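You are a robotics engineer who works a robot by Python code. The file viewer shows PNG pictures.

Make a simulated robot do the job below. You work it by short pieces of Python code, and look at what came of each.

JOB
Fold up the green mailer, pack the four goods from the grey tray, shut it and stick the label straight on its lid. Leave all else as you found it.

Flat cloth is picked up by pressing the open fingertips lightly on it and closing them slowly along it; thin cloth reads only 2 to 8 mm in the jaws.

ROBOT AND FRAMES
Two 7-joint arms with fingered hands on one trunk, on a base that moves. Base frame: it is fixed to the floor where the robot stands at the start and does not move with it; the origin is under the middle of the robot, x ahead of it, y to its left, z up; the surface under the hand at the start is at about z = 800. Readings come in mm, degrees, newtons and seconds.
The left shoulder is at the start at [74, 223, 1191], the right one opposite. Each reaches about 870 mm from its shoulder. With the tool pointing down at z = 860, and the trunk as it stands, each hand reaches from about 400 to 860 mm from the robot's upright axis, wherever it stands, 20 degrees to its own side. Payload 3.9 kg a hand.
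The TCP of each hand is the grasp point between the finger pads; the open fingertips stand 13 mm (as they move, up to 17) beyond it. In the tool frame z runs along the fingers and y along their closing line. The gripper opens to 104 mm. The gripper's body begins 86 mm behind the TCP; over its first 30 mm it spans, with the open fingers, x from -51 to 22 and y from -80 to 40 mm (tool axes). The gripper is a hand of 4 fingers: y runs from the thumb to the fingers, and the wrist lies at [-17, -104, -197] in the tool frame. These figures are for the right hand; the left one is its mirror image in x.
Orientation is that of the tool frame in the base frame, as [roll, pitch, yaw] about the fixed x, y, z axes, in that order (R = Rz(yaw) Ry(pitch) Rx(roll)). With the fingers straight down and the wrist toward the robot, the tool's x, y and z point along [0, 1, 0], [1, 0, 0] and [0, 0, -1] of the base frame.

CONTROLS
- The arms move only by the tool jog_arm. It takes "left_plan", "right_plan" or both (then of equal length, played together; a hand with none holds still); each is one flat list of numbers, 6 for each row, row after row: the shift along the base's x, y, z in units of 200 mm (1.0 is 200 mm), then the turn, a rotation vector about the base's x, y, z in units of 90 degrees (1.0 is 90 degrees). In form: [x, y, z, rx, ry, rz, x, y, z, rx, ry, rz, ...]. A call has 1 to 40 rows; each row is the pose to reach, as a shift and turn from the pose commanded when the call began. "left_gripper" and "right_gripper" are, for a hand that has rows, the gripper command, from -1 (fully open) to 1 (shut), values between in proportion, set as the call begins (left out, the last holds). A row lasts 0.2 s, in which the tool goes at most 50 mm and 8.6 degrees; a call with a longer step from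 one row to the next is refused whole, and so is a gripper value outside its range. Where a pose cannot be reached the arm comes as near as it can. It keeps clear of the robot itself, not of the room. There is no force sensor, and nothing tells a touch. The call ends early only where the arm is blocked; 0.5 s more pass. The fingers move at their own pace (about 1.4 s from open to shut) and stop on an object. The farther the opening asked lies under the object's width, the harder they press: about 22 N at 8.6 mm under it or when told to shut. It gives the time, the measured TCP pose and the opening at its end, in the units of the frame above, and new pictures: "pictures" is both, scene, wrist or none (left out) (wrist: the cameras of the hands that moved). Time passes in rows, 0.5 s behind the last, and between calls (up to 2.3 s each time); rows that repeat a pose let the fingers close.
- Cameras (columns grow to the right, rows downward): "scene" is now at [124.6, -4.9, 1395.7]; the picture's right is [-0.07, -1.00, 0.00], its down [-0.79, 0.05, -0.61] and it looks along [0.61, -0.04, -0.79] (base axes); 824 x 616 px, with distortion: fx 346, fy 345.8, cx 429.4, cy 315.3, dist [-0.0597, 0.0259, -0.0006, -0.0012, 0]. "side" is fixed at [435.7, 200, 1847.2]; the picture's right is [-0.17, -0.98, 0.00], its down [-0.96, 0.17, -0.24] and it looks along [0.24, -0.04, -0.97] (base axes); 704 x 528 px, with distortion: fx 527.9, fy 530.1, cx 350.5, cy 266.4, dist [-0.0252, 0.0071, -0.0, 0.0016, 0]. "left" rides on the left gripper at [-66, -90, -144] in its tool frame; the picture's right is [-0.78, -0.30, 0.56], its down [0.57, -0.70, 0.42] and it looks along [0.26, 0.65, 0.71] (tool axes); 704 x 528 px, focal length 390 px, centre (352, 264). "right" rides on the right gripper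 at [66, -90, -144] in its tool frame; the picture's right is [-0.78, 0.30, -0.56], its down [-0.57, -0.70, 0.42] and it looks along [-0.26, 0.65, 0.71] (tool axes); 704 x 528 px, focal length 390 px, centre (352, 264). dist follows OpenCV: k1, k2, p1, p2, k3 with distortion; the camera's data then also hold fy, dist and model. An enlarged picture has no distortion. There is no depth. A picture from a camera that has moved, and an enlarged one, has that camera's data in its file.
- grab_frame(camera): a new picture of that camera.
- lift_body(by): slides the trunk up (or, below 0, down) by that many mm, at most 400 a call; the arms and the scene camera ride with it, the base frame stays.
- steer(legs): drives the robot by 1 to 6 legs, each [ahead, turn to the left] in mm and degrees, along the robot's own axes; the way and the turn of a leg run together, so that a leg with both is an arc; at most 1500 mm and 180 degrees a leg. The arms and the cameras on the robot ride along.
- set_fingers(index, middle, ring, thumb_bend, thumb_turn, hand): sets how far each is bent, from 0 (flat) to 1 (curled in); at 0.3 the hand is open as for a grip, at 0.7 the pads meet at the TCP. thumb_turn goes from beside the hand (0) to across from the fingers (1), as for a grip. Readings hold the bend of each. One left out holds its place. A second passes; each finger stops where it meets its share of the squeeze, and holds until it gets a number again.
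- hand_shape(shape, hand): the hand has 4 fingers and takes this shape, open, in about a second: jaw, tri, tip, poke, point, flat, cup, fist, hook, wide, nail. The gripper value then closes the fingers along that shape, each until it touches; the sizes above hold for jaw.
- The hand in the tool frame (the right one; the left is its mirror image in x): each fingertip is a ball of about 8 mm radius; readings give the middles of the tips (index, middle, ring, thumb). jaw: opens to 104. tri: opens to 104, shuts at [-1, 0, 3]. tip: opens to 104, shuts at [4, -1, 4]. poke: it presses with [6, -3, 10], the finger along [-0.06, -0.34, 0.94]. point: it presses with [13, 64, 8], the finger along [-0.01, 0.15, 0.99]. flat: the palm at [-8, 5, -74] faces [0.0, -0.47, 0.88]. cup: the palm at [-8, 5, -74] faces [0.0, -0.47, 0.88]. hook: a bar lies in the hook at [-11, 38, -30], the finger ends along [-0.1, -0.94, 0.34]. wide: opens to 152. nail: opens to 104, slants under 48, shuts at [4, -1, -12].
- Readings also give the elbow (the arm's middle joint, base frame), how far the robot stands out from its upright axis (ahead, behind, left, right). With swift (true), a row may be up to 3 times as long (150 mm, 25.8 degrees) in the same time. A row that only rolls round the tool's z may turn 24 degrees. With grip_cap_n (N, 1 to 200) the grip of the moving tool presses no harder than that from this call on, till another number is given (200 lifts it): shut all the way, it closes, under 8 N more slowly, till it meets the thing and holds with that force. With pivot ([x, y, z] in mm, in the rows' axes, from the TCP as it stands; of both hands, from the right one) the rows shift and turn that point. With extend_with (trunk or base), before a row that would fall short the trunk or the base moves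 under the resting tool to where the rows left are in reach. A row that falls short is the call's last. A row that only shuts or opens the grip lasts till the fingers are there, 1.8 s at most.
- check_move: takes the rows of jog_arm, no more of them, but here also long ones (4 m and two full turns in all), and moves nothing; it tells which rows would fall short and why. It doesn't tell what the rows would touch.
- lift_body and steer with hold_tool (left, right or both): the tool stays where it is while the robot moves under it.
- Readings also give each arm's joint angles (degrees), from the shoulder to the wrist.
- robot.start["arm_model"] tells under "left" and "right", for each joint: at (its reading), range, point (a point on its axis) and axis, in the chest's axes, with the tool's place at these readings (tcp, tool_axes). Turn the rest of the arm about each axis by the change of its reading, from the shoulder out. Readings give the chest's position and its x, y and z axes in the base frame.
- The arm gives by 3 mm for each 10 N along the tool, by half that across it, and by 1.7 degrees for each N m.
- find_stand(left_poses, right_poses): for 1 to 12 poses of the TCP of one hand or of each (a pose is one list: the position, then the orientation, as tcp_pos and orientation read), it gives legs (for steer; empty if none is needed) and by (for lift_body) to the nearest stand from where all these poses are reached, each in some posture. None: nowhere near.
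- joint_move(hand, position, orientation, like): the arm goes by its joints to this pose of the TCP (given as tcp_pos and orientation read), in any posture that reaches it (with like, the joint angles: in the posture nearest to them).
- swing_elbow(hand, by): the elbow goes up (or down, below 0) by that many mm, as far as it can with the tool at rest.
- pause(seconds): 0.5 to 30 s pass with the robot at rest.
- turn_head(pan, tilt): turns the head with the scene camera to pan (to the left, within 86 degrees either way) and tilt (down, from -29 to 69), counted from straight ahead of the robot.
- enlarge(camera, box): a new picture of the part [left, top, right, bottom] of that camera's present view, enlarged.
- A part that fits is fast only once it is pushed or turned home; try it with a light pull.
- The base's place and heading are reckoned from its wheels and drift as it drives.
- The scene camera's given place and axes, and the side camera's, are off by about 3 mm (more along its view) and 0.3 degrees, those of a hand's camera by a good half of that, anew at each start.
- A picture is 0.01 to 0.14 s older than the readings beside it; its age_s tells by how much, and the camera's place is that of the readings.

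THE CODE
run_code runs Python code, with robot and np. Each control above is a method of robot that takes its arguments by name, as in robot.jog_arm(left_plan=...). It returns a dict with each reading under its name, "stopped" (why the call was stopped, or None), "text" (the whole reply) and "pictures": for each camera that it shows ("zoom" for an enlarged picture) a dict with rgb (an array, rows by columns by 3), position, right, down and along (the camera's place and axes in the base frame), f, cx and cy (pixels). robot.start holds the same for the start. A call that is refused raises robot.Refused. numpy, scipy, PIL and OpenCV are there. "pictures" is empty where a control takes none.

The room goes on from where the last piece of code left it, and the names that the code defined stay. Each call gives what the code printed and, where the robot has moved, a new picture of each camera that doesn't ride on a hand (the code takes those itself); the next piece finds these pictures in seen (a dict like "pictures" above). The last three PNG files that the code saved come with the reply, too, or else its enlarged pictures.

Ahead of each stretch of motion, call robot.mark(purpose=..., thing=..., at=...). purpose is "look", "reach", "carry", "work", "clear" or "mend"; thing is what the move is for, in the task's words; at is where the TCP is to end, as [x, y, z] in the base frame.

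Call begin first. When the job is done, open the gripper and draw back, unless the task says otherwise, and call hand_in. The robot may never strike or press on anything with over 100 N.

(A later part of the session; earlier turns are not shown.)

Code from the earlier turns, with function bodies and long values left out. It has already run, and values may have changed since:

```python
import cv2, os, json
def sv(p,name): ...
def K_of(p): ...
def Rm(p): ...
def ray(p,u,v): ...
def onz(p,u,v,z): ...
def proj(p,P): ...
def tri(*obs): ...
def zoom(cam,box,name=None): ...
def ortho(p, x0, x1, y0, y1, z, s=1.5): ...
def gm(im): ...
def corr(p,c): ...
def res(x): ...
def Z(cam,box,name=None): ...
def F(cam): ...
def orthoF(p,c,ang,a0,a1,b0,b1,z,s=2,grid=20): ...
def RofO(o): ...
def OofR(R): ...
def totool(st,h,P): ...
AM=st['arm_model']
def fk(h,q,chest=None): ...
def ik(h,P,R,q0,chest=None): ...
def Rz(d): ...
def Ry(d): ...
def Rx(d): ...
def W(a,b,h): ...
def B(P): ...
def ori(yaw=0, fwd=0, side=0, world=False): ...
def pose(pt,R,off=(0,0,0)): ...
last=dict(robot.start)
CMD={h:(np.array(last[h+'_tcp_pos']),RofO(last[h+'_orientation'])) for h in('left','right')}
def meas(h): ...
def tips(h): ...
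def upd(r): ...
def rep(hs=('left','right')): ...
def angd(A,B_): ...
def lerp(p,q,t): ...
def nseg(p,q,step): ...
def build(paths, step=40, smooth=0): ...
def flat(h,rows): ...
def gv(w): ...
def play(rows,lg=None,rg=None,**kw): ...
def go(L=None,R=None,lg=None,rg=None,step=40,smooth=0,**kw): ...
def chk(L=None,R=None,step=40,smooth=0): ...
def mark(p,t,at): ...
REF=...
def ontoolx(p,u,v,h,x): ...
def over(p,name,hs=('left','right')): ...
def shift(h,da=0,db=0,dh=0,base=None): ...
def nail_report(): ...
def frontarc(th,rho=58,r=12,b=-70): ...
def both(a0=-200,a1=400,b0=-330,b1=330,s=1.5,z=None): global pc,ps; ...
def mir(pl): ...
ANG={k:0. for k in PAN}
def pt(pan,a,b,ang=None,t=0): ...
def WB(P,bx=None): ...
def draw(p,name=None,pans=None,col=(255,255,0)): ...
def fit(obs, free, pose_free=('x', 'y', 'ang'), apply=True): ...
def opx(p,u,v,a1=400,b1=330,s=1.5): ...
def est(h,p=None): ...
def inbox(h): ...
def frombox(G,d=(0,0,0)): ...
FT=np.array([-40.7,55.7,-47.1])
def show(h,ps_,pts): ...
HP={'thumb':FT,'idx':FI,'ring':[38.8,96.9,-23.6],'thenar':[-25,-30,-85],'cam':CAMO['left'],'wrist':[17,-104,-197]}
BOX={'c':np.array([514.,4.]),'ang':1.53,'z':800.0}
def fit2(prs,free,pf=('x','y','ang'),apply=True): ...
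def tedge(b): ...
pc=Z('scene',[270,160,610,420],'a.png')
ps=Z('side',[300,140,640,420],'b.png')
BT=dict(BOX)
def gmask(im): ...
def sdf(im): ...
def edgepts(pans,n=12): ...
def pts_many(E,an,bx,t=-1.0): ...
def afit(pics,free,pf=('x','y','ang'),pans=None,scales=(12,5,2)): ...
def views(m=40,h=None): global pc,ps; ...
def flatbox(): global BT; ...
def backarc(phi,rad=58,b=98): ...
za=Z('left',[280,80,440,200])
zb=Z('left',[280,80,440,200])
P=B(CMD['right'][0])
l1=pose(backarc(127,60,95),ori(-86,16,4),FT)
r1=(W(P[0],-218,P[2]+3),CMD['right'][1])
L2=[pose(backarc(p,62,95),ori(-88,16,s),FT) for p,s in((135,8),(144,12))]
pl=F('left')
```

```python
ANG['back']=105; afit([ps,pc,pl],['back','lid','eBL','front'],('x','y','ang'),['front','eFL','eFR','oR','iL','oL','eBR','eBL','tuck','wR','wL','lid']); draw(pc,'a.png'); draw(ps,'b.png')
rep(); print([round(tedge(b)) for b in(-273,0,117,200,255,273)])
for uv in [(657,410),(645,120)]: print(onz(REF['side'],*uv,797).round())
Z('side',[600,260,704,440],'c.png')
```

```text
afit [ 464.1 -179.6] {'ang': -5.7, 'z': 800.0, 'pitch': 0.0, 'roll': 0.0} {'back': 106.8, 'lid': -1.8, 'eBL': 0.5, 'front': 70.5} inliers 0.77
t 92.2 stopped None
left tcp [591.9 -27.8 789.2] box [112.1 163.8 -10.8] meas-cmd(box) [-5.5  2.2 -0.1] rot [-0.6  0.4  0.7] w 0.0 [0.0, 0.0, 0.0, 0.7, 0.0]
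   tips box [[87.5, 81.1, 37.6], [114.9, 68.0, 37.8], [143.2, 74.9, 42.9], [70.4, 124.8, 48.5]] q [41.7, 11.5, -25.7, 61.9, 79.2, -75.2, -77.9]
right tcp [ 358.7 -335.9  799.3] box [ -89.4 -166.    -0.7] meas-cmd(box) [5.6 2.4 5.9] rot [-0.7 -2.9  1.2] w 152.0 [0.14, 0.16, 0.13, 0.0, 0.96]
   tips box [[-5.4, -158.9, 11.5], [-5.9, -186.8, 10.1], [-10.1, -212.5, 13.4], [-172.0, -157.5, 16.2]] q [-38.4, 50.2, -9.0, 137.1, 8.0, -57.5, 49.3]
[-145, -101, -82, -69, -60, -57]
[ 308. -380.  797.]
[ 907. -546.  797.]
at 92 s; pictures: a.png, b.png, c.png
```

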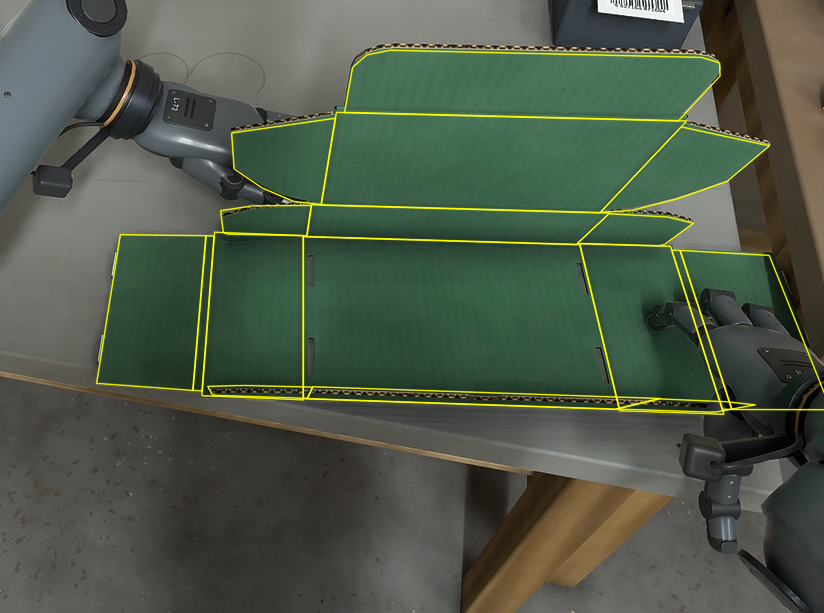

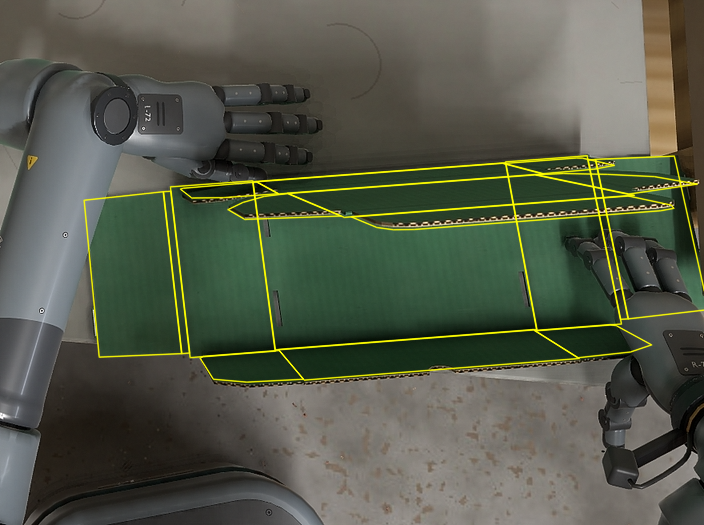

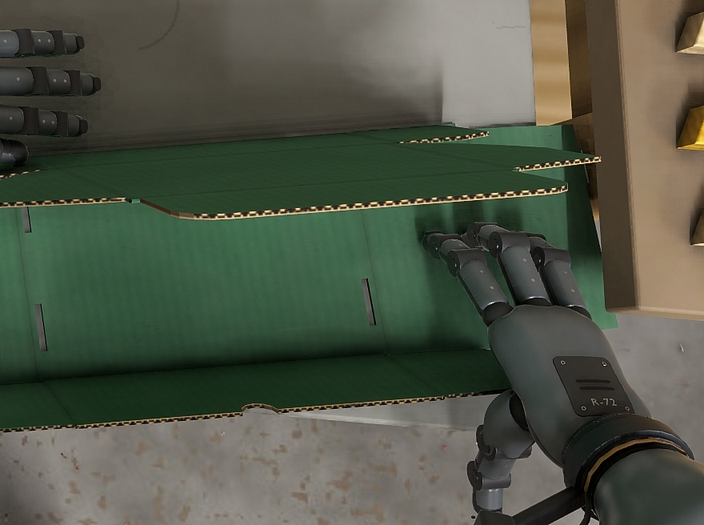

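```python
a=F('scene'); b=F('side')
sv(a['rgb'],'scene.png'); sv(b['rgb'],'side.png')
views(); sv(np.hstack([cv2.resize(draw(ps),(700,int(700*ps['rgb'].shape[0]/ps['rgb'].shape[1])))]),'v1.png')
print(last['text'])
```

```text
clock: 92.2
left_tcp_pos: [591.9, -27.8, 789.2]
left_orientation: [163.3, -3.7, -9.1]
left_grip_width: 0.0
left_shape: flat
left_bend: [0.0, 0.0, 0.0, 0.7, 0.0]
left_fingertips: [[-16.5, 94.7, -23.3], [11.6, 105.2, -18.5], [39.7, 97.9, -24.1], [-35.4, 57.4, -47.2]]
left_joint angles: [41.7, 11.5, -25.7, 61.9, 79.2, -75.2, -77.9]
left_elbow: [294.2, 239.5, 996.1]
right_tcp_pos: [358.7, -335.9, 799.3]
right_orientation: [-178.0, 0.1, 78.3]
right_grip_width: 152.0
right_shape: wide
right_bend: [0.14, 0.16, 0.13, 0.0, 0.96]
right_fingertips: [[15.8, 82.3, -15.1], [-12.0, 84.8, -13.7], [-38.0, 83.2, -16.9], [-0.3, -83.6, -14.0]]
right_joint angles: [-38.4, 50.2, -9.0, 137.1, 8.0, -57.5, 49.3]
right_elbow: [-71.4, -430.8, 1038.8]
right joints allow a turn about the tool's z of: [90.0, -50.0]
trunk travel left (down, up): [-644.0, 296.0]
robot x, y, heading: [1.5, -2.5, 0.1]
stands out: [670.0, 235.0, 317.0, 509.0]
chest position: [-0.9, 2.0, 1191.4]
chest axes: [[1.0, 0.0, 0.001], [0.0, 1.0, -0.0018], [-0.001, 0.0018, 1.0]]
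head pan, tilt: [-3.7, 52.6]
at 92 s; pictures: scene.png, side.png, v1.png
```

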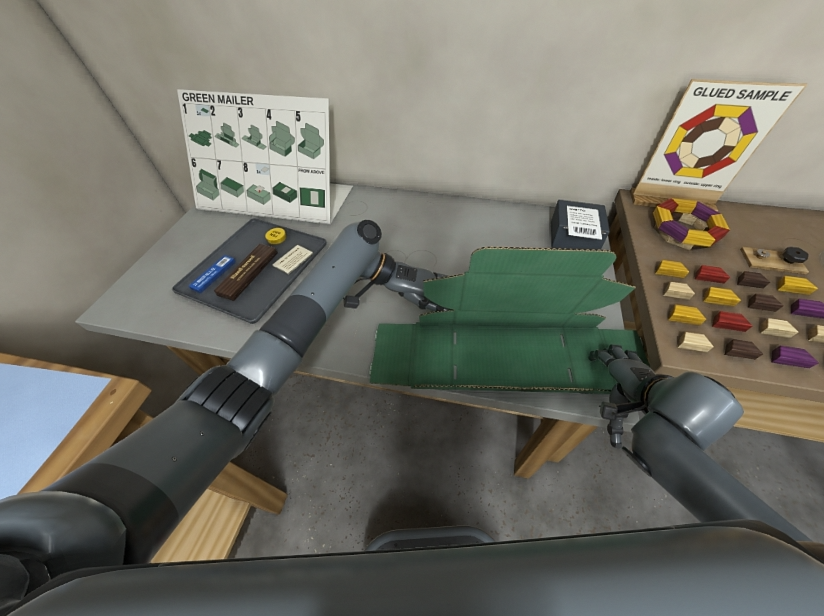

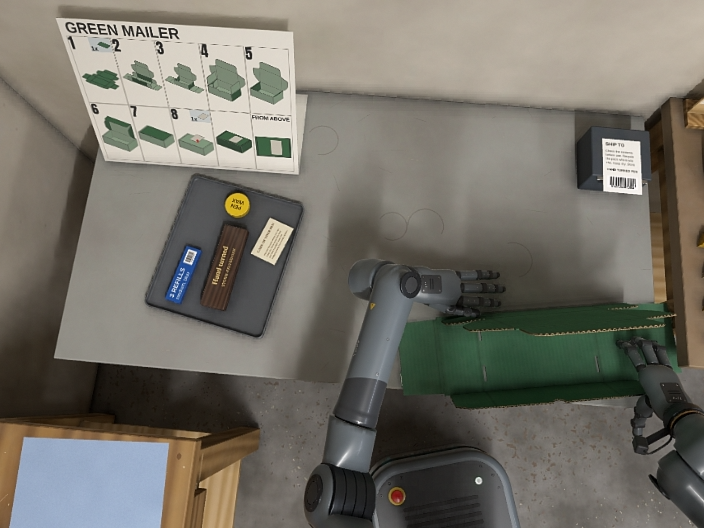

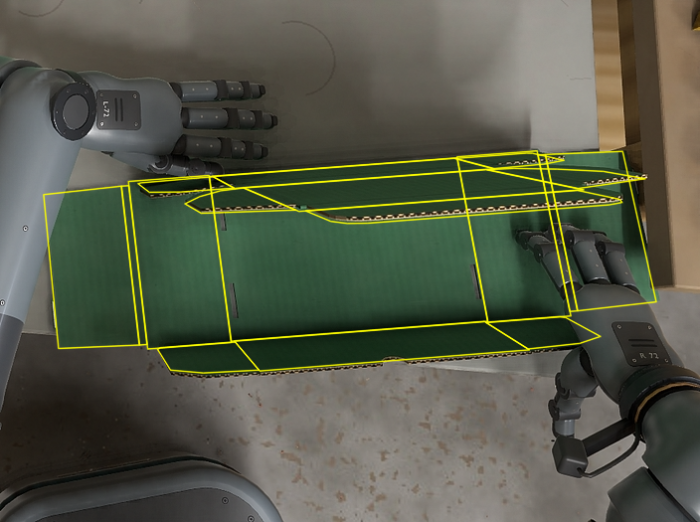

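```python
print(AM['left']['range'],AM['right']['range'])
z=Z('side',[560,270,704,430]); sv(z['rgb'],'z1.png')
z=Z('scene',[540,280,720,440]); sv(z['rgb'],'z2.png')
z=F('right'); sv(z['rgb'],'z3.png')
```

```text
[[-66.0, 170.0], [-23.0, 147.0], [-147.0, 147.0], [2.0, 144.0], [-164.0, 164.0], [-115.0, 115.0], [-172.0, 172.0]] [[-66.0, 170.0], [-23.0, 147.0], [-147.0, 147.0], [2.0, 144.0], [-164.0, 164.0], [-115.0, 115.0], [-172.0, 172.0]]
at 92 s; pictures: z1.png, z2.png, z3.png
```

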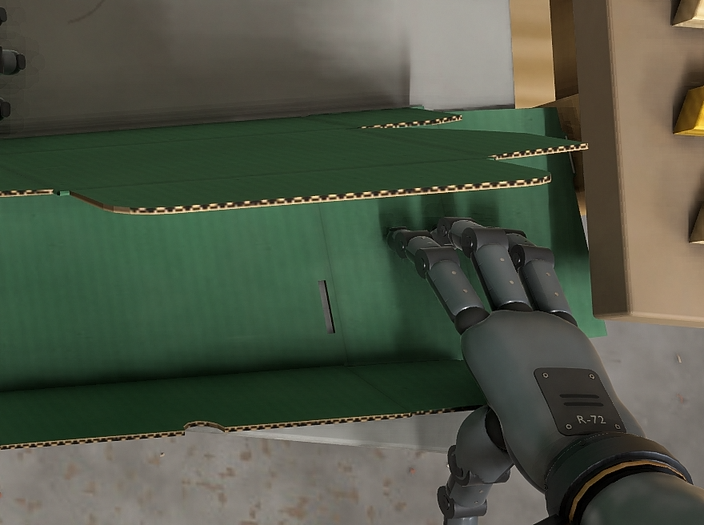

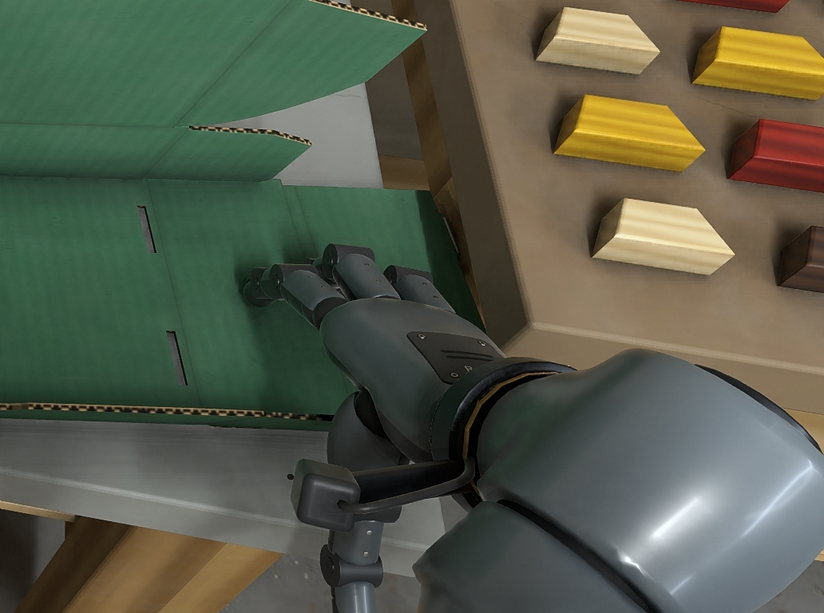

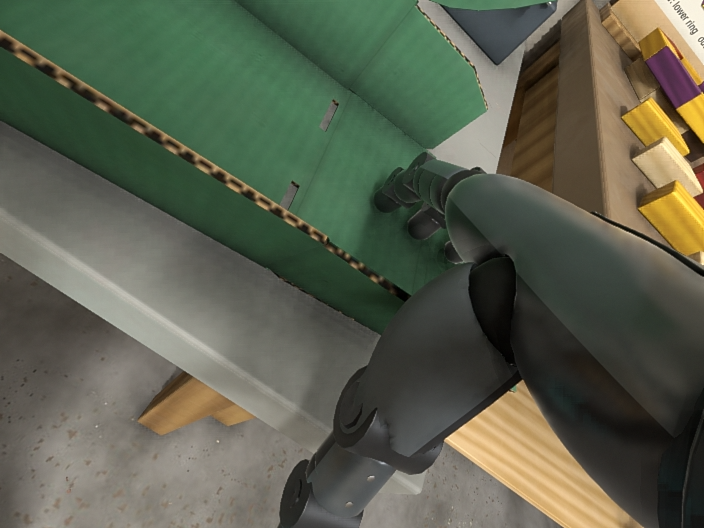

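```python
def keyposes(h):
    s=1 if h=='left' else -1
    fi=np.array([0,60,4.])
    K={}
    K['pin']=pose(W(25,s*65,-5),ori(-s*85,0))
    K['earF0']=pose(W(-120,s*168,42),ori(-s*70,10),fi)
    K['earF1']=pose(W(-5,s*100,45),ori(-s*90,10),fi)
    K['earB0']=pose(W(130,s*175,42),ori(-s*95,20),fi)
    K['earB1']=pose(W(5,s*100,45),ori(-s*75,10),fi)
    K['under']=pose(W(-80,s*285,-18),ori(-s*80,25),fi)
    K['roll0']=pose(W(0,s*70,100),ori(-s*90,45),fi)
    K['roll1']=pose(W(0,s*114,35),ori(-s*90,0))
    if s<0:
        K['wall0']=pose(W(-140,-55,55),ori(70,10),fi)
        K['drag']=pose(W(-92,-30,50),ori(20,0))
    return K
B0=dict(BOX); 
q0={h:np.array(last[h+'_joint angles']) for h in('left','right')}
for (cx,cy,ang,hd,back,dz) in [(450,-25,-14.8,0,0,0),(450,-25,-14.8,-15,0,0),(450,-25,-14.8,-15,60,0),(450,-25,-14.8,0,0,80)]:
    BOX['c']=np.array([cx,cy],float); BOX['ang']=ang
    print('---',cx,cy,ang,'heading',hd,'back',back,'dz',dz)
    for h in('left','right'):
        q=q0[h]; o=[]
        for k,(P,R) in keyposes(h).items():
            P2=Rz(-hd)@(P-np.array([-back,0,0])); R2=Rz(-hd)@R
            q,e,er=ik(h,P2,R2,q,[0,0,1191+dz]); rg=np.array(AM[h]['range'])
            m=np.minimum(q-rg[:,0],rg[:,1]-q); wr=P2+R2@np.array([17*(1 if h=='left' else -1),-104,-197])
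            o.append(f"{k}: e{e:.0f} m{m.min():.0f}(j{m.argmin()+1}) w{wr.round(0).astype(int).tolist()}")
        print(h,'; '.join(o))
BOX.update(B0)
```

```text
--- 450 -25 -14.8 heading 0 back 0 dz 0
left pin: e0 m30(j6) w[525, 131, 992]; earF0: e0 m16(j4) w[376, 365, 1011]; earF1: e0 m14(j6) w[537, 259, 1014]; earB0: e12 m17(j6) w[712, 315, 975]; earB1: e83 m0(j4) w[497, 267, 1014]; under: e28 m0(j4) w[482, 502, 895]; roll0: e0 m0(j5) w[550, 288, 926]; roll1: e0 m37(j4) w[522, 181, 1032]
right pin: e0 m25(j4) w[438, -198, 992]; earF0: e0 m0(j1) w[193, -328, 1011]; earF1: e0 m0(j1) w[386, -315, 1014]; earB0: e51 m0(j1) w[510, -450, 975]; earB1: e0 m0(j2) w[346, -302, 1014]; under: e0 m37(j4) w[217, -499, 895]; roll0: e0 m36(j4) w[383, -347, 926]; roll1: e0 m33(j4) w[411, -240, 1032]; wall0: e0 m0(j7) w[202, -213, 1024]; drag: e24 m0(j7) w[251, -57, 1047]
--- 450 -25 -14.8 heading -15 back 0 dz 0
left pin: e0 m29(j6) w[473, 263, 992]; earF0: e0 m10(j4) w[269, 450, 1011]; earF1: e0 m12(j6) w[452, 389, 1014]; earB0: e0 m8(j6) w[606, 488, 975]; earB1: e0 m13(j6) w[411, 386, 1014]; under: e0 m0(j6) w[336, 610, 895]; roll0: e0 m4(j6) w[457, 420, 926]; roll1: e0 m9(j6) w[457, 310, 1032]
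right pin: e0 m38(j4) w[475, -78, 992]; earF0: e2 m0(j4) w[271, -267, 1011]; earF1: e0 m2(j6) w[454, -204, 1014]; earB0: e0 m6(j6) w[609, -303, 975]; earB1: e0 m7(j2) w[413, -202, 1014]; under: e0 m0(j6) w[339, -426, 895]; roll0: e0 m4(j2) w[459, -236, 926]; roll1: e0 m8(j6) w[459, -126, 1032]; wall0: e0 m0(j4) w[251, -154, 1024]; drag: e0 m0(j2) w[258, 10, 1047]
--- 450 -25 -14.8 heading -15 back 60 dz 0
left pin: e0 m31(j6) w[531, 278, 992]; earF0: e0 m20(j4) w[327, 466, 1011]; earF1: e0 m13(j6) w[510, 404, 1014]; earB0: e17 m17(j6) w[664, 504, 975]; earB1: e79 m0(j4) w[469, 402, 1014]; under: e20 m0(j4) w[393, 625, 895]; roll0: e0 m0(j5) w[515, 436, 926]; roll1: e0 m38(j4) w[515, 326, 1032]
right pin: e0 m48(j2) w[533, -62, 992]; earF0: e0 m3(j4) w[329, -251, 1011]; earF1: e0 m37(j4) w[512, -189, 1014]; earB0: e0 m27(j6) w[667, -287, 975]; earB1: e0 m30(j4) w[471, -186, 1014]; under: e0 m24(j6) w[397, -410, 895]; roll0: e0 m28(j2) w[517, -220, 926]; roll1: e0 m23(j6) w[517, -110, 1032]; wall0: e0 m5(j4) w[309, -138, 1024]; drag: e0 m12(j2) w[315, 26, 1047]
--- 450 -25 -14.8 heading 0 back 0 dz 80
left pin: e0 m39(j6) w[525, 131, 992]; earF0: e0 m27(j4) w[376, 365, 1011]; earF1: e0 m22(j6) w[537, 259, 1014]; earB0: e26 m19(j4) w[712, 315, 975]; earB1: e64 m0(j4) w[497, 267, 1014]; under: e7 m0(j4) w[482, 502, 895]; roll0: e0 m0(j5) w[550, 288, 926]; roll1: e0 m41(j5) w[522, 181, 1032]
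right pin: e0 m36(j4) w[438, -198, 992]; earF0: e0 m3(j4) w[193, -328, 1011]; earF1: e0 m24(j4) w[386, -315, 1014]; earB0: e0 m39(j6) w[510, -450, 975]; earB1: e0 m19(j4) w[346, -302, 1014]; under: e0 m34(j6) w[217, -499, 895]; roll0: e0 m35(j6) w[383, -347, 926]; roll1: e0 m27(j4) w[411, -240, 1032]; wall0: e0 m1(j4) w[202, -213, 1024]; drag: e0 m0(j2) w[251, -57, 1047]
at 92 s; pictures: none, as the robot has not moved
```

```python
def keyposes(h):
    s=1 if h=='left' else -1
    fi=np.array([0,84,-14.])
    K={}
    K['pin']=pose(W(25,s*65,-5),ori(-s*85,0))
    K['earF0']=pose(W(-135,s*168,42),ori(-s*80,0),fi)
    K['earF1']=pose(W(-5,s*100,45),ori(-s*90,0),fi)
    K['earB0']=pose(W(135,s*172,40),ori(-s*80,0),fi)
    K['earB1']=pose(W(5,s*100,45),ori(-s*75,0),fi)
    K['under']=pose(W(-80,s*285,-18),ori(-s*75,15),fi)
    K['roll0']=pose(W(0,s*70,100),ori(-s*90,40),[0,38,4])
    K['roll1']=pose(W(0,s*114,35),ori(-s*90,0))
    if s<0:
        K['wall0']=pose(W(-140,-55,55),ori(75,0),fi)
        K['drag']=pose(W(-92,-50,50),ori(15,0))
    return K
seeds={'left':[q0['left'],np.array([0,45,-10,110,20,-60,-40.])],'right':[q0['right'],np.array([0,45,10,110,-20,-60,40.])]}
for (cx,cy,ang,hd,back,dz) in [(442,-40,-14.8,-9,60,0),(442,-40,-14.8,-9,40,40),(442,-40,-14.8,-12,50,30),(442,-40,-14.8,0,0,80)]:
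    BOX['c']=np.array([cx,cy],float); BOX['ang']=ang
    print('---',cx,cy,ang,'heading',hd,'back',back,'dz',dz)
    for h in('left','right'):
        o=[]
        for k,(P,R) in keyposes(h).items():
            P2=Rz(-hd)@(P-np.array([-back,0,0])); R2=Rz(-hd)@R; rg=np.array(AM[h]['range']); best=None
            for sd in seeds[h]:
                q,e,er=ik(h,P2,R2,sd,[0,0,1191+dz]); m=np.minimum(q-rg[:,0],rg[:,1]-q); sc=m.min()-e*5
                if best is None or sc>best[0]: best=(sc,q,e,m)
            _,q,e,m=best
            o.append(f"{k}: e{e:.0f} m{m.min():.0f}(j{m.argmin()+1}) el{q[3]:.0f}")
        print(h,'; '.join(o))
BOX.update(B0)
```

```text
--- 442 -40 -14.8 heading -9 back 60 dz 0
left pin: e0 m31(j6) el94; earF0: e0 m21(j4) el123; earF1: e0 m22(j6) el98; earB0: e0 m27(j6) el52; earB1: e0 m25(j6) el107; under: e0 m21(j6) el77; roll0: e0 m21(j6) el87; roll1: e0 m24(j6) el101
right pin: e0 m43(j4) el101; earF0: e0 m2(j4) el142; earF1: e0 m30(j4) el114; earB0: e0 m43(j6) el86; earB1: e0 m22(j4) el122; under: e0 m47(j4) el97; roll0: e0 m52(j4) el92; roll1: e0 m32(j4) el112; wall0: e0 m0(j4) el144; drag: e0 m19(j4) el125
--- 442 -40 -14.8 heading -9 back 40 dz 40
left pin: e0 m35(j6) el94; earF0: e0 m22(j4) el122; earF1: e0 m25(j6) el98; earB0: e0 m30(j6) el55; earB1: e0 m30(j6) el107; under: e0 m24(j6) el74; roll0: e0 m22(j6) el86; roll1: e0 m27(j6) el102
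right pin: e0 m44(j4) el100; earF0: e0 m4(j4) el140; earF1: e0 m30(j4) el114; earB0: e0 m49(j6) el87; earB1: e0 m23(j4) el121; under: e0 m51(j4) el93; roll0: e0 m50(j4) el94; roll1: e0 m33(j4) el111; wall0: e0 m1(j4) el143; drag: e0 m21(j4) el123
--- 442 -40 -14.8 heading -12 back 50 dz 30
left pin: e0 m34(j6) el96; earF0: e0 m21(j4) el123; earF1: e0 m24(j6) el100; earB0: e0 m29(j6) el57; earB1: e0 m29(j6) el108; under: e0 m23(j6) el75; roll0: e0 m21(j6) el88; roll1: e0 m26(j6) el103
right pin: e0 m47(j4) el97; earF0: e0 m5(j4) el139; earF1: e0 m33(j4) el111; earB0: e0 m45(j6) el82; earB1: e0 m26(j4) el118; under: e0 m51(j4) el93; roll0: e0 m55(j4) el89; roll1: e0 m36(j4) el108; wall0: e0 m2(j4) el142; drag: e0 m23(j4) el121
--- 442 -40 -14.8 heading 0 back 0 dz 80
left pin: e0 m39(j6) el88; earF0: e0 m25(j4) el119; earF1: e0 m29(j6) el95; earB0: e0 m34(j6) el50; earB1: e0 m34(j6) el103; under: e0 m27(j6) el69; roll0: e0 m23(j6) el81; roll1: e0 m31(j6) el98
right pin: e0 m35(j4) el109; earF0: e0 m9(j4) el135; earF1: e0 m23(j4) el121; earB0: e0 m46(j4) el98; earB1: e0 m17(j4) el127; under: e0 m36(j1) el92; roll0: e0 m47(j4) el97; roll1: e0 m24(j4) el120; wall0: e0 m0(j4) el144; drag: e0 m18(j4) el126
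at 92 s; pictures: none, as the robot has not moved
```

```python
Lp=[shift('left',20,3,2)+(25,),shift('left',44,28,0)+(30,),shift('left',40,85,3),shift('left',10,150,20)]
chk(L=Lp,smooth=1)
mark('clear','green mailer back wall',Lp[-1][0])
go(L=Lp,smooth=1); rep()
views(); ANG['back']=68.; afit([ps,pc],['back','front','lid'])
sv(draw(ps),'v1.png'); sv(draw(pc),'v2.png')
```

```text
7 rows: every row is in reach
left fingertips at the last pose, as now bent (base frame): [[584.0, 39.0, 857.0], [610.0, 24.0, 856.0], [639.0, 29.0, 861.0], [572.0, 84.0, 867.0]]
t 94.7 stopped None
left tcp [618.  120.5 805.7] box [123.3 313.9   5.7] meas-cmd(box) [-4.2  2.4 -3.6] rot [-0.1  0.   0.5] w 0.0 [0.0, 0.0, 0.0, 0.7, 0.0]
   tips box [[98.2, 230.8, 53.1], [125.6, 217.7, 53.3], [153.9, 224.5, 58.7], [75.4, 275.8, 63.0]] q [42.8, 22.7, -17.3, 57.1, 85.4, -86.8, -87.7]
right tcp [ 358.9 -336.1  799.5] box [ -89.2 -166.1   -0.5] meas-cmd(box) [5.8 2.2 6.1] rot [-1.  -3.   1.2] w 151.9 [0.14, 0.16, 0.13, 0.0, 0.96]
   tips box [[-5.2, -159.0, 11.8], [-6.5, -185.6, 10.5], [-9.9, -212.6, 13.8], [-171.8, -157.7, 16.3]] q [-38.3, 50.2, -9.1, 137.1, 7.8, -57.6, 49.4]
afit [ 463.1 -180.8] {'ang': -5.3, 'z': 800.0, 'pitch': 0.0, 'roll': 0.0} {'back': 61.9, 'front': 70.1, 'lid': -2.1} inliers 0.71
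at 95 s; pictures: scene, side, v1.png, v2.png
```

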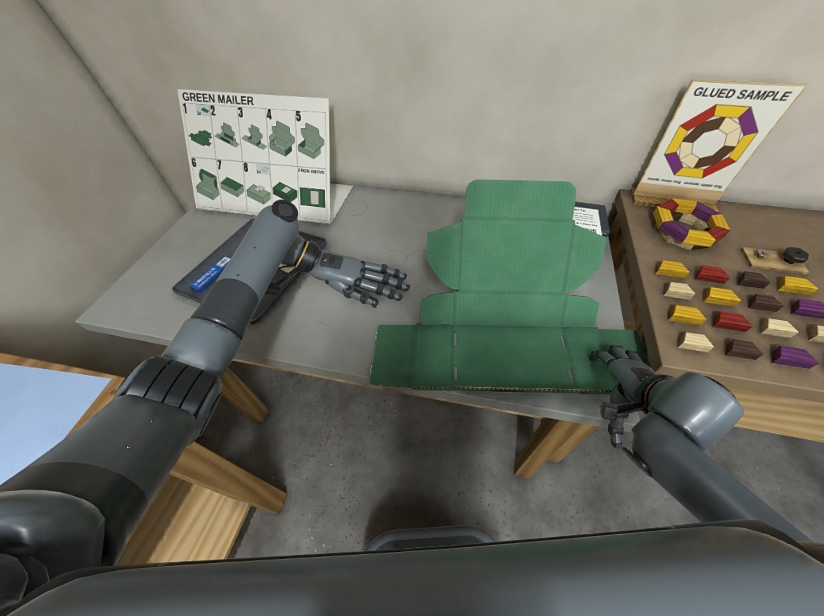

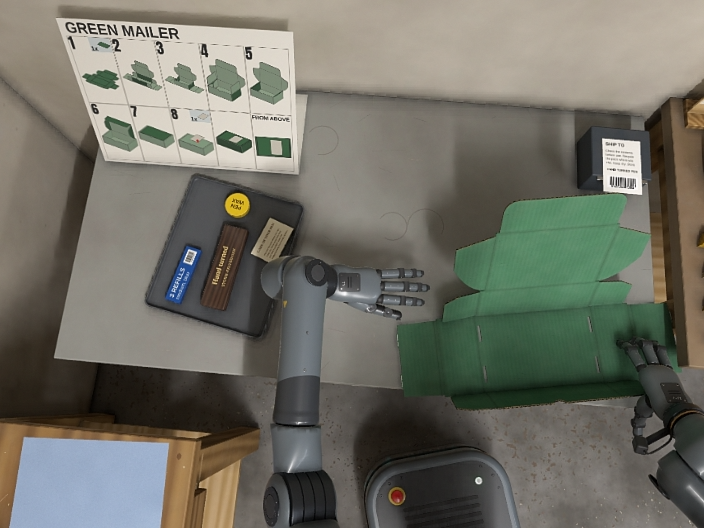

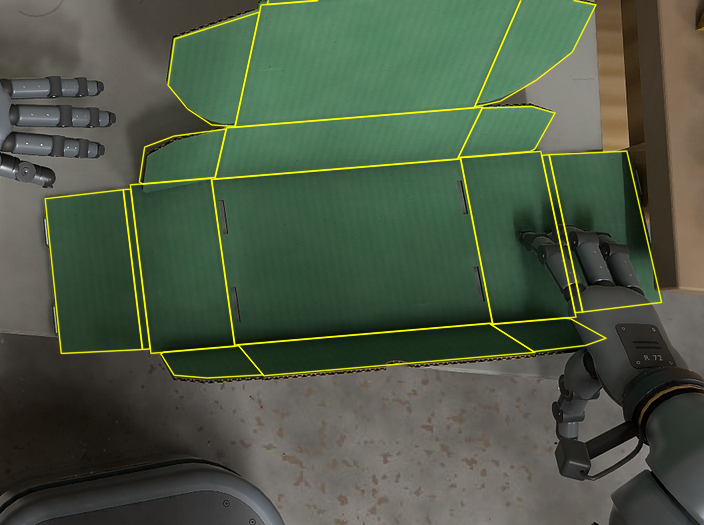

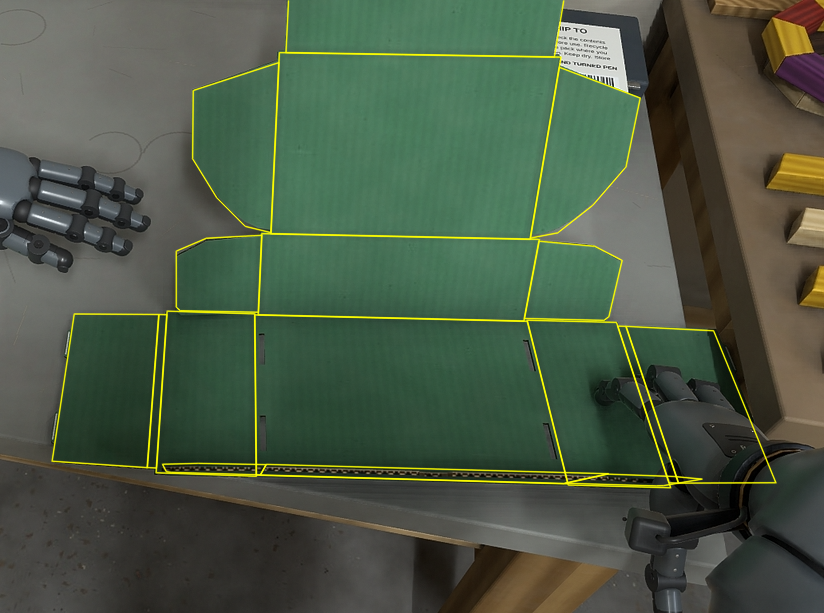

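```python
mark('clear','green mailer',CMD['right'][0]+[0,0,90])
r=upd(robot.lift_body(by=90))
for h in CMD: CMD[h]=(CMD[h][0]+[0,0,90],CMD[h][1])
mark('reach','green mailer',CMD['left'][0])
r=upd(robot.hand_shape(shape='wide',hand='left'))
rep(); est('left'); est('right'); print(last['chest position'],last['left_fingertips'],last['right_fingertips'])
views(); afit([ps,pc],['back','front','lid','eBL'])
sv(draw(ps),'v1.png'); sv(draw(pc),'v2.png')
```

```text
t 97.3 stopped None
left tcp [619.3 118.2 896.2] box [128.  312.2  96.2] meas-cmd(box) [-2.7  0.2 -3.1] rot [-0.1  0.   0.5] w 142.5 [0.13, 0.16, 0.12, 0.0, 0.9]
   tips box [[104.8, 237.0, 131.6], [131.2, 235.2, 132.8], [156.7, 233.4, 137.1], [124.1, 387.9, 81.3]] q [42.9, 23.5, -18.5, 57.6, 86.7, -86.3, -87.4]
right tcp [ 354.4 -337.3  881.6] box [ -93.8 -165.8   81.6] meas-cmd(box) [ 1.4  0.5 -1.8] rot [-0.  -0.1 -0. ] w 152.0 [0.14, 0.16, 0.13, 0.0, 0.96]
   tips box [[-9.1, -161.2, 89.6], [-11.3, -187.7, 88.1], [-15.2, -214.7, 91.3], [-175.2, -155.3, 102.7]] q [-37.2, 51.3, -9.3, 136.5, 10.7, -60.0, 50.0]
left minus cmd: read [-2.7  0.2 -3.1] fk [-3.7 -0.2 -3.9] cam [-3.4 -0.1 -2.5]
right minus cmd: read [ 1.4  0.5 -1.8] fk [ 1.2 -0.6 -3.6] cam [ 2.  -1.3 -2.6]
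[-0.7, -0.4, 1278.4] [[-15.3, 83.7, -13.9], [11.1, 83.5, -13.3], [36.9, 84.2, -15.7], [-10.2, -76.3, -7.2]] [[15.8, 82.3, -15.1], [-10.8, 83.8, -13.7], [-38.0, 83.2, -16.9], [-0.3, -83.6, -14.0]]
afit [ 463.4 -180.4] {'ang': -5.3, 'z': 800.0, 'pitch': 0.0, 'roll': 0.0} {'back': 62.0, 'front': 69.7, 'lid': -2.2, 'eBL': 9.2} inliers 0.71
at 98 s; pictures: scene, side, v1.png, v2.png
```

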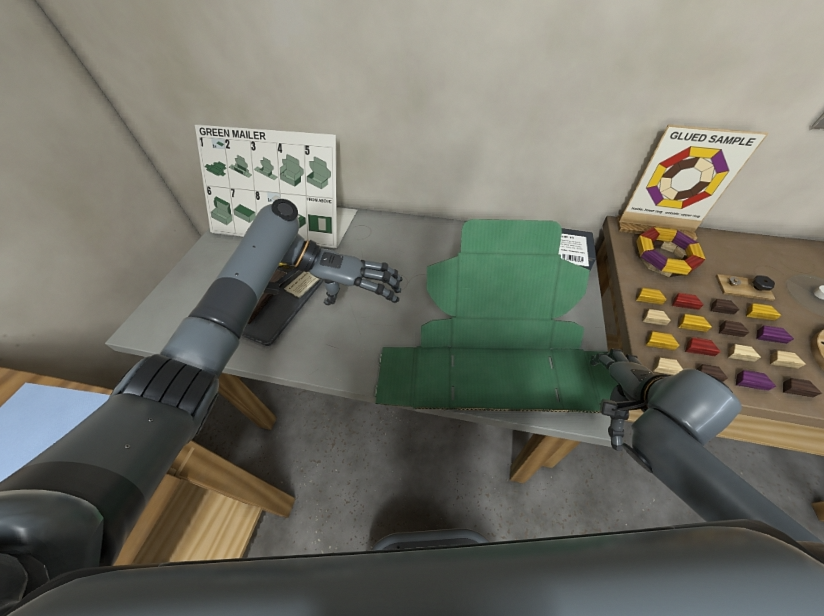

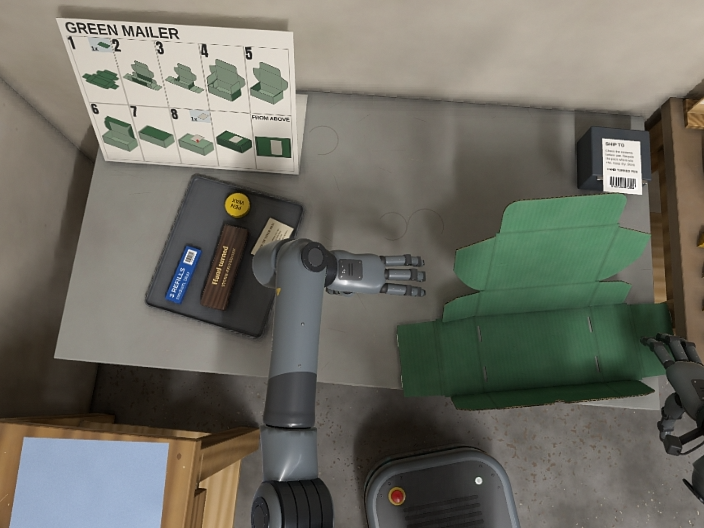

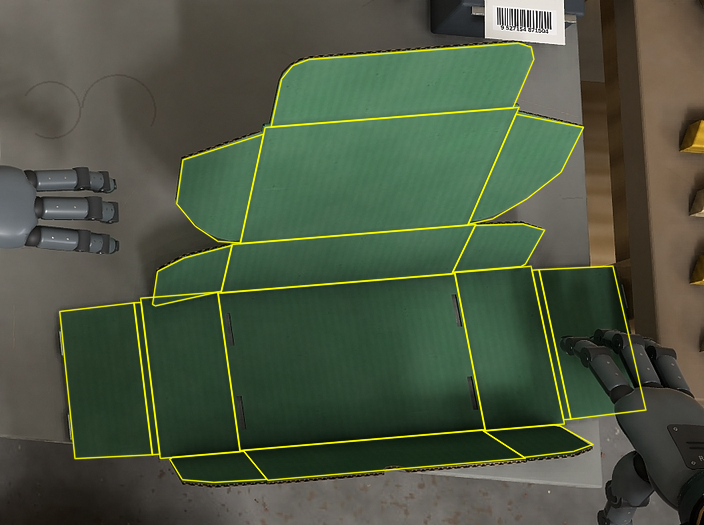

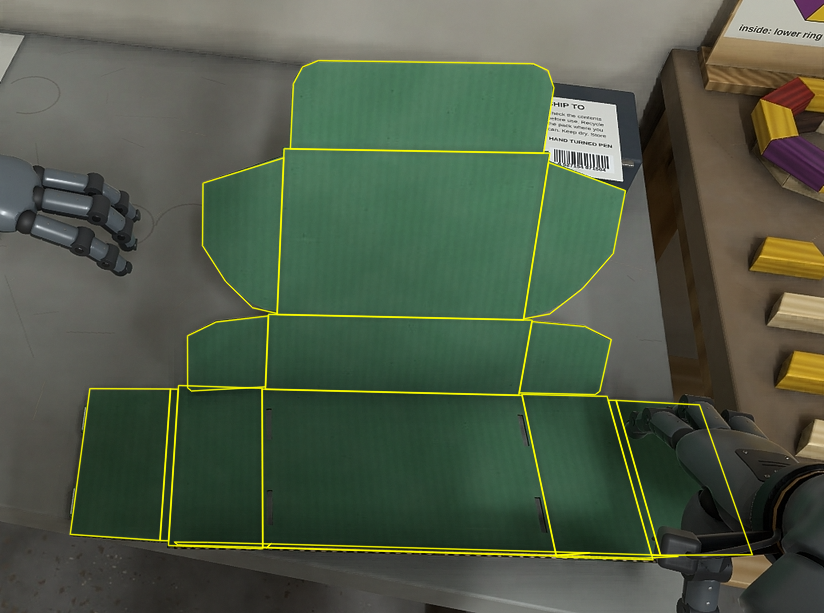

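```python
CMD['left']=shift('left',-3.3,0,-3); CMD['right']=shift('right',1.3,-0.3,-3)
B0=dict(BOX)
for bb,tl in ((-70,5),(-30,5),(-70,0)):
    BOX.update(B0)
    G=(np.array([-90,bb,44.]),Rz(-BOX['ang'])@ori(0,tl))
    p1=frombox(G,(0,0,50)); p2=frombox(G)
    BOX['c']=np.array([442,-40.]); BOX['ang']=-14.8
    p3=frombox(G)
    print(bb,tl,p2[0].round(0),p3[0].round(0)); chk(R=[p1,p2,p3])
BOX.update(B0)
```

```text
-70 5 [ 367. -242.  844.] [337. -85. 844.]
10 rows: every row is in reach
right fingertips at the last pose, as now bent (base frame): [[418.0, -90.0, 866.0], [414.0, -116.0, 865.0], [406.0, -141.0, 869.0], [255.0, -63.0, 850.0]]
-30 5 [ 371. -202.  844.] [347. -46. 844.]
10 rows: every row is in reach
right fingertips at the last pose, as now bent (base frame): [[429.0, -52.0, 866.0], [424.0, -77.0, 865.0], [416.0, -102.0, 869.0], [265.0, -24.0, 850.0]]
-70 0 [ 367. -242.  844.] [337. -85. 844.]
10 rows: every row is in reach
right fingertips at the last pose, as now bent (base frame): [[420.0, -91.0, 859.0], [415.0, -116.0, 857.0], [408.0, -141.0, 861.0], [256.0, -63.0, 858.0]]
at 98 s; pictures: scene, side
```

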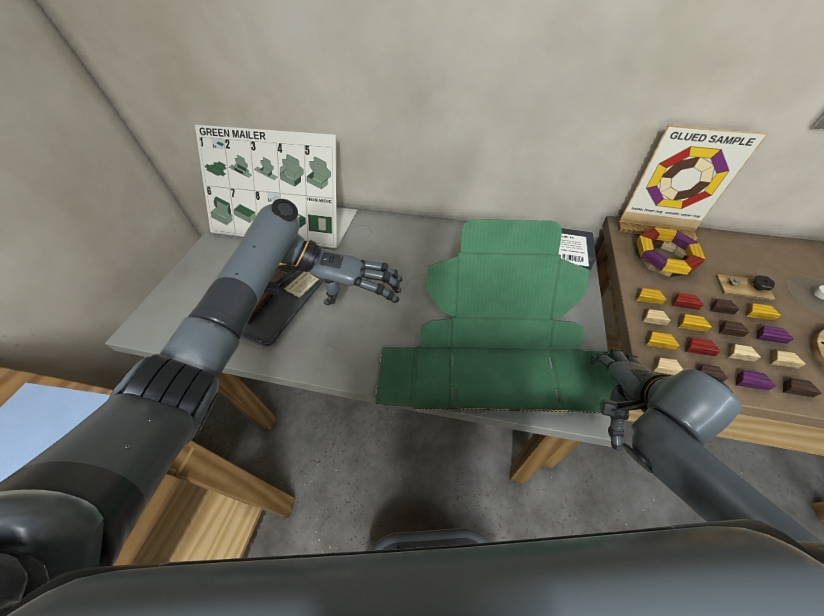

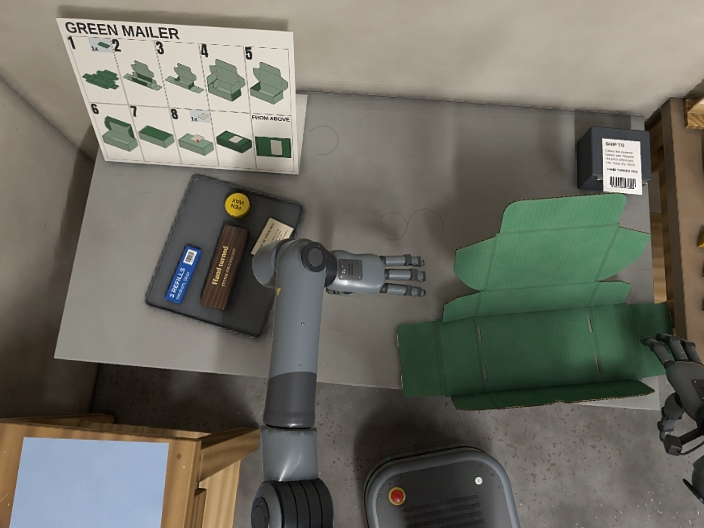

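```python
gw=lambda w: float(np.clip(1-2*w/152.,-1,1))
G=(np.array([-90.5,-45,44.]),Rz(-BOX['ang'])@ori(0,12))
Rp=[frombox(G,(0,-45,22)),frombox(G)]
BOX['c']=np.array([442,-40.]); BOX['ang']=-14.8
p3=frombox(G,(0,0,2)); hov=pose(W(25,75,90),ori(-88,0))
BOX.update(B0)
Lp=[lerp(CMD['left'],hov,.3),lerp(CMD['left'],hov,.6)]
chk(L=Lp+[hov],R=Rp+[p3])
mark('reach','green mailer front wall',Rp[-1][0])
go(L=Lp,R=Rp,rg=gw(60),step=35,smooth=1)
go(R=[CMD['right']],rg=1,grip_cap_n=200); rep()
views(); afit([ps,pc],['back','front','lid'])
sv(draw(ps),'v1.png'); sv(draw(pc),'v2.png')
```

```text
9 rows: every row is in reach
left fingertips at the last pose, as now bent (base frame): [[452.0, -50.0, 905.0], [477.0, -57.0, 904.0], [503.0, -61.0, 908.0], [501.0, 110.0, 905.0]]
right fingertips at the last pose, as now bent (base frame): [[421.0, -65.0, 878.0], [417.0, -91.0, 877.0], [408.0, -116.0, 880.0], [261.0, -38.0, 842.0]]
t 102.7 stopped None
left tcp [537.7  63.6 893.9] box [ 51.4 249.9  93.9] meas-cmd(box) [-1.   0.6  1.4] rot [-0.3  0.1  0.5] w 151.0 [0.14, 0.16, 0.13, 0.0, 0.96]
   tips box [[27.1, 170.4, 117.0], [53.4, 167.8, 117.2], [78.7, 166.5, 120.9], [59.5, 334.0, 98.9]] q [29.8, 25.0, -26.3, 88.3, 75.8, -84.0, -66.8]
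right tcp [ 368.9 -216.4  842.7] box [-90.8 -44.5  42.7] meas-cmd(box) [-0.3  0.5 -1.3] rot [-0.3 -0.1  0.1] w 0.1 [0.71, 0.71, 0.71, 0.69, 1.0]
   tips box [[-86.9, -37.2, 38.7], [-86.6, -56.1, 40.2], [-87.6, -73.6, 42.5], [-100.2, -44.6, 37.8]] q [-37.2, 29.0, -29.2, 126.4, -32.3, -43.3, 53.9]
afit [ 463.2 -180.7] {'ang': -5.3, 'z': 800.0, 'pitch': 0.0, 'roll': 0.0} {'back': 61.7, 'front': 69.7, 'lid': -2.5} inliers 0.66
at 103 s; pictures: scene, side, v1.png, v2.png
```

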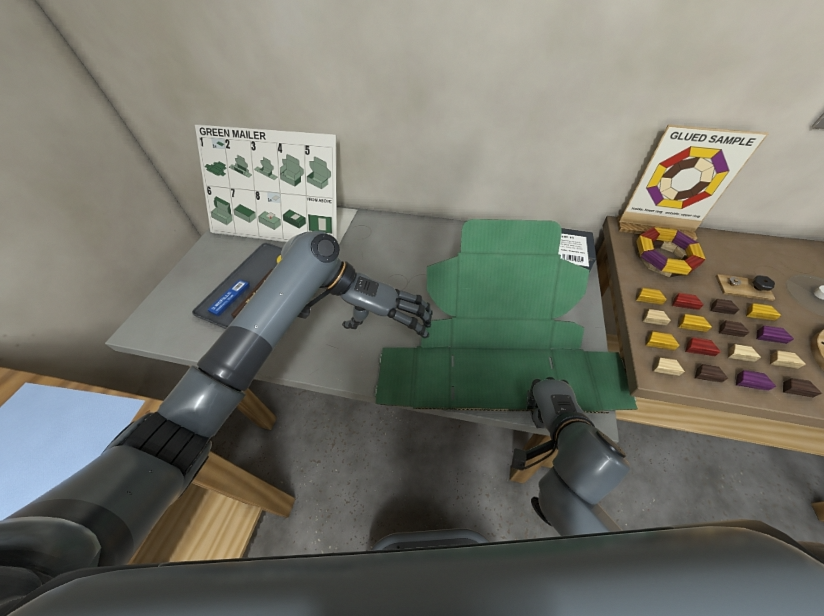

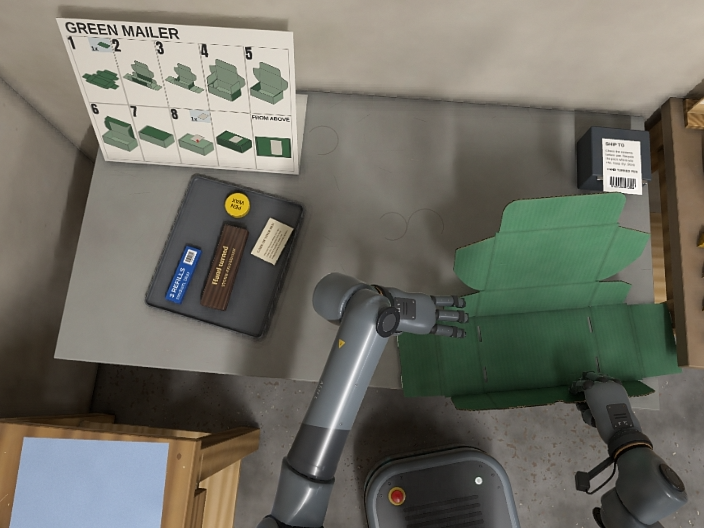

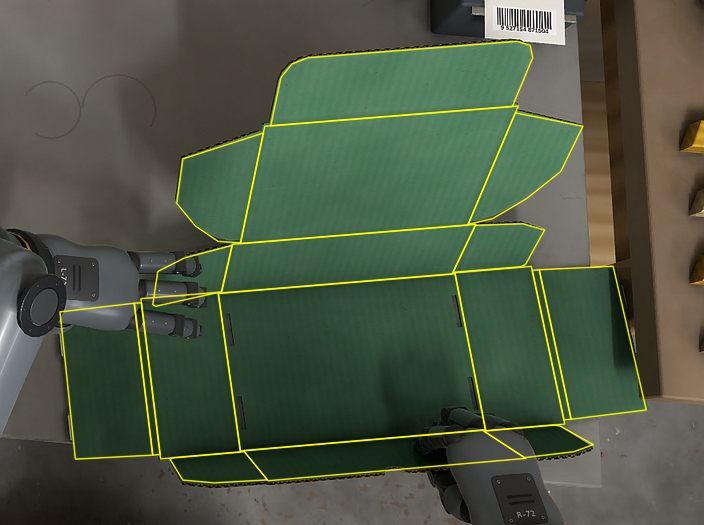

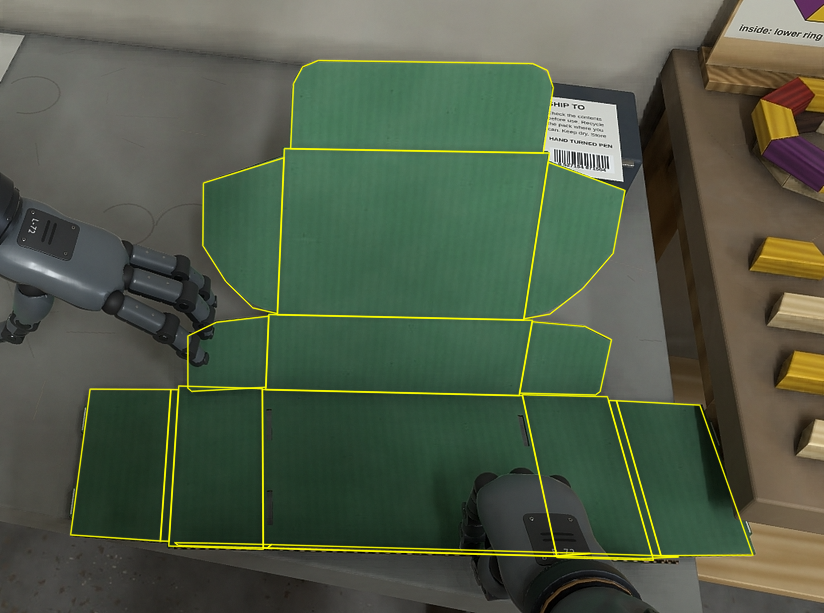

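```python
p0=CMD['right']; p3u=(p3[0]+[0,0,2],p3[1])
mid=lerp(p0,p3u,.45); mid=(mid[0]+[6,6,2],mid[1])
Lp=[lerp(CMD['left'],hov,.5),hov]
mark('carry','green mailer',p3u[0])
go(L=Lp,R=[mid,p3u],step=22,smooth=1); 
BOX['c']=np.array([442,-40.]); BOX['ang']=-14.8
views(60); afit([ps,pc],['back','front','lid'],pf=('x','y','ang','pitch','roll','z'),scales=(20,12,5,2)); rep()
sv(draw(ps),'v1.png'); sv(draw(pc),'v2.png'); print([round(float(tedge(b)),1) for b in(-270,0,270)])
```

```text
afit [444.3 -50.3] {'ang': -21.5, 'z': 804.5, 'pitch': -3.3, 'roll': -0.3} {'back': 61.1, 'front': 69.8, 'lid': -1.5} inliers 0.68
t 104.8 stopped None
left tcp [483.   28.6 891.9] box [ 7.1 87.6 87.4] meas-cmd(box) [-3.1  1.4  1.9] rot [-0.3 -0.3  0.8] w 151.0 [0.14, 0.16, 0.13, 0.0, 0.96]
   tips box [[5.7, 2.6, 101.5], [31.7, 7.1, 101.1], [56.6, 12.2, 104.3], [-7.2, 169.8, 101.9]] q [25.6, 24.7, -33.6, 100.5, 66.8, -84.2, -55.2]
right tcp [346.  -60.8 848.8] box [-87.6 -45.8  44.3] meas-cmd(box) [2.9 0.7 0.8] rot [-0.2 -0.5  0.1] w 0.1 [0.7, 0.71, 0.72, 0.69, 1.0]
   tips box [[-84.3, -39.2, 41.7], [-81.9, -56.2, 42.0], [-82.8, -75.2, 44.5], [-96.9, -46.9, 39.4]] q [-30.3, 11.9, -52.5, 115.1, -60.6, -64.0, 71.0]
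[-16.1, -47.9, -79.7]
at 105 s; pictures: scene, side, v1.png, v2.png
```

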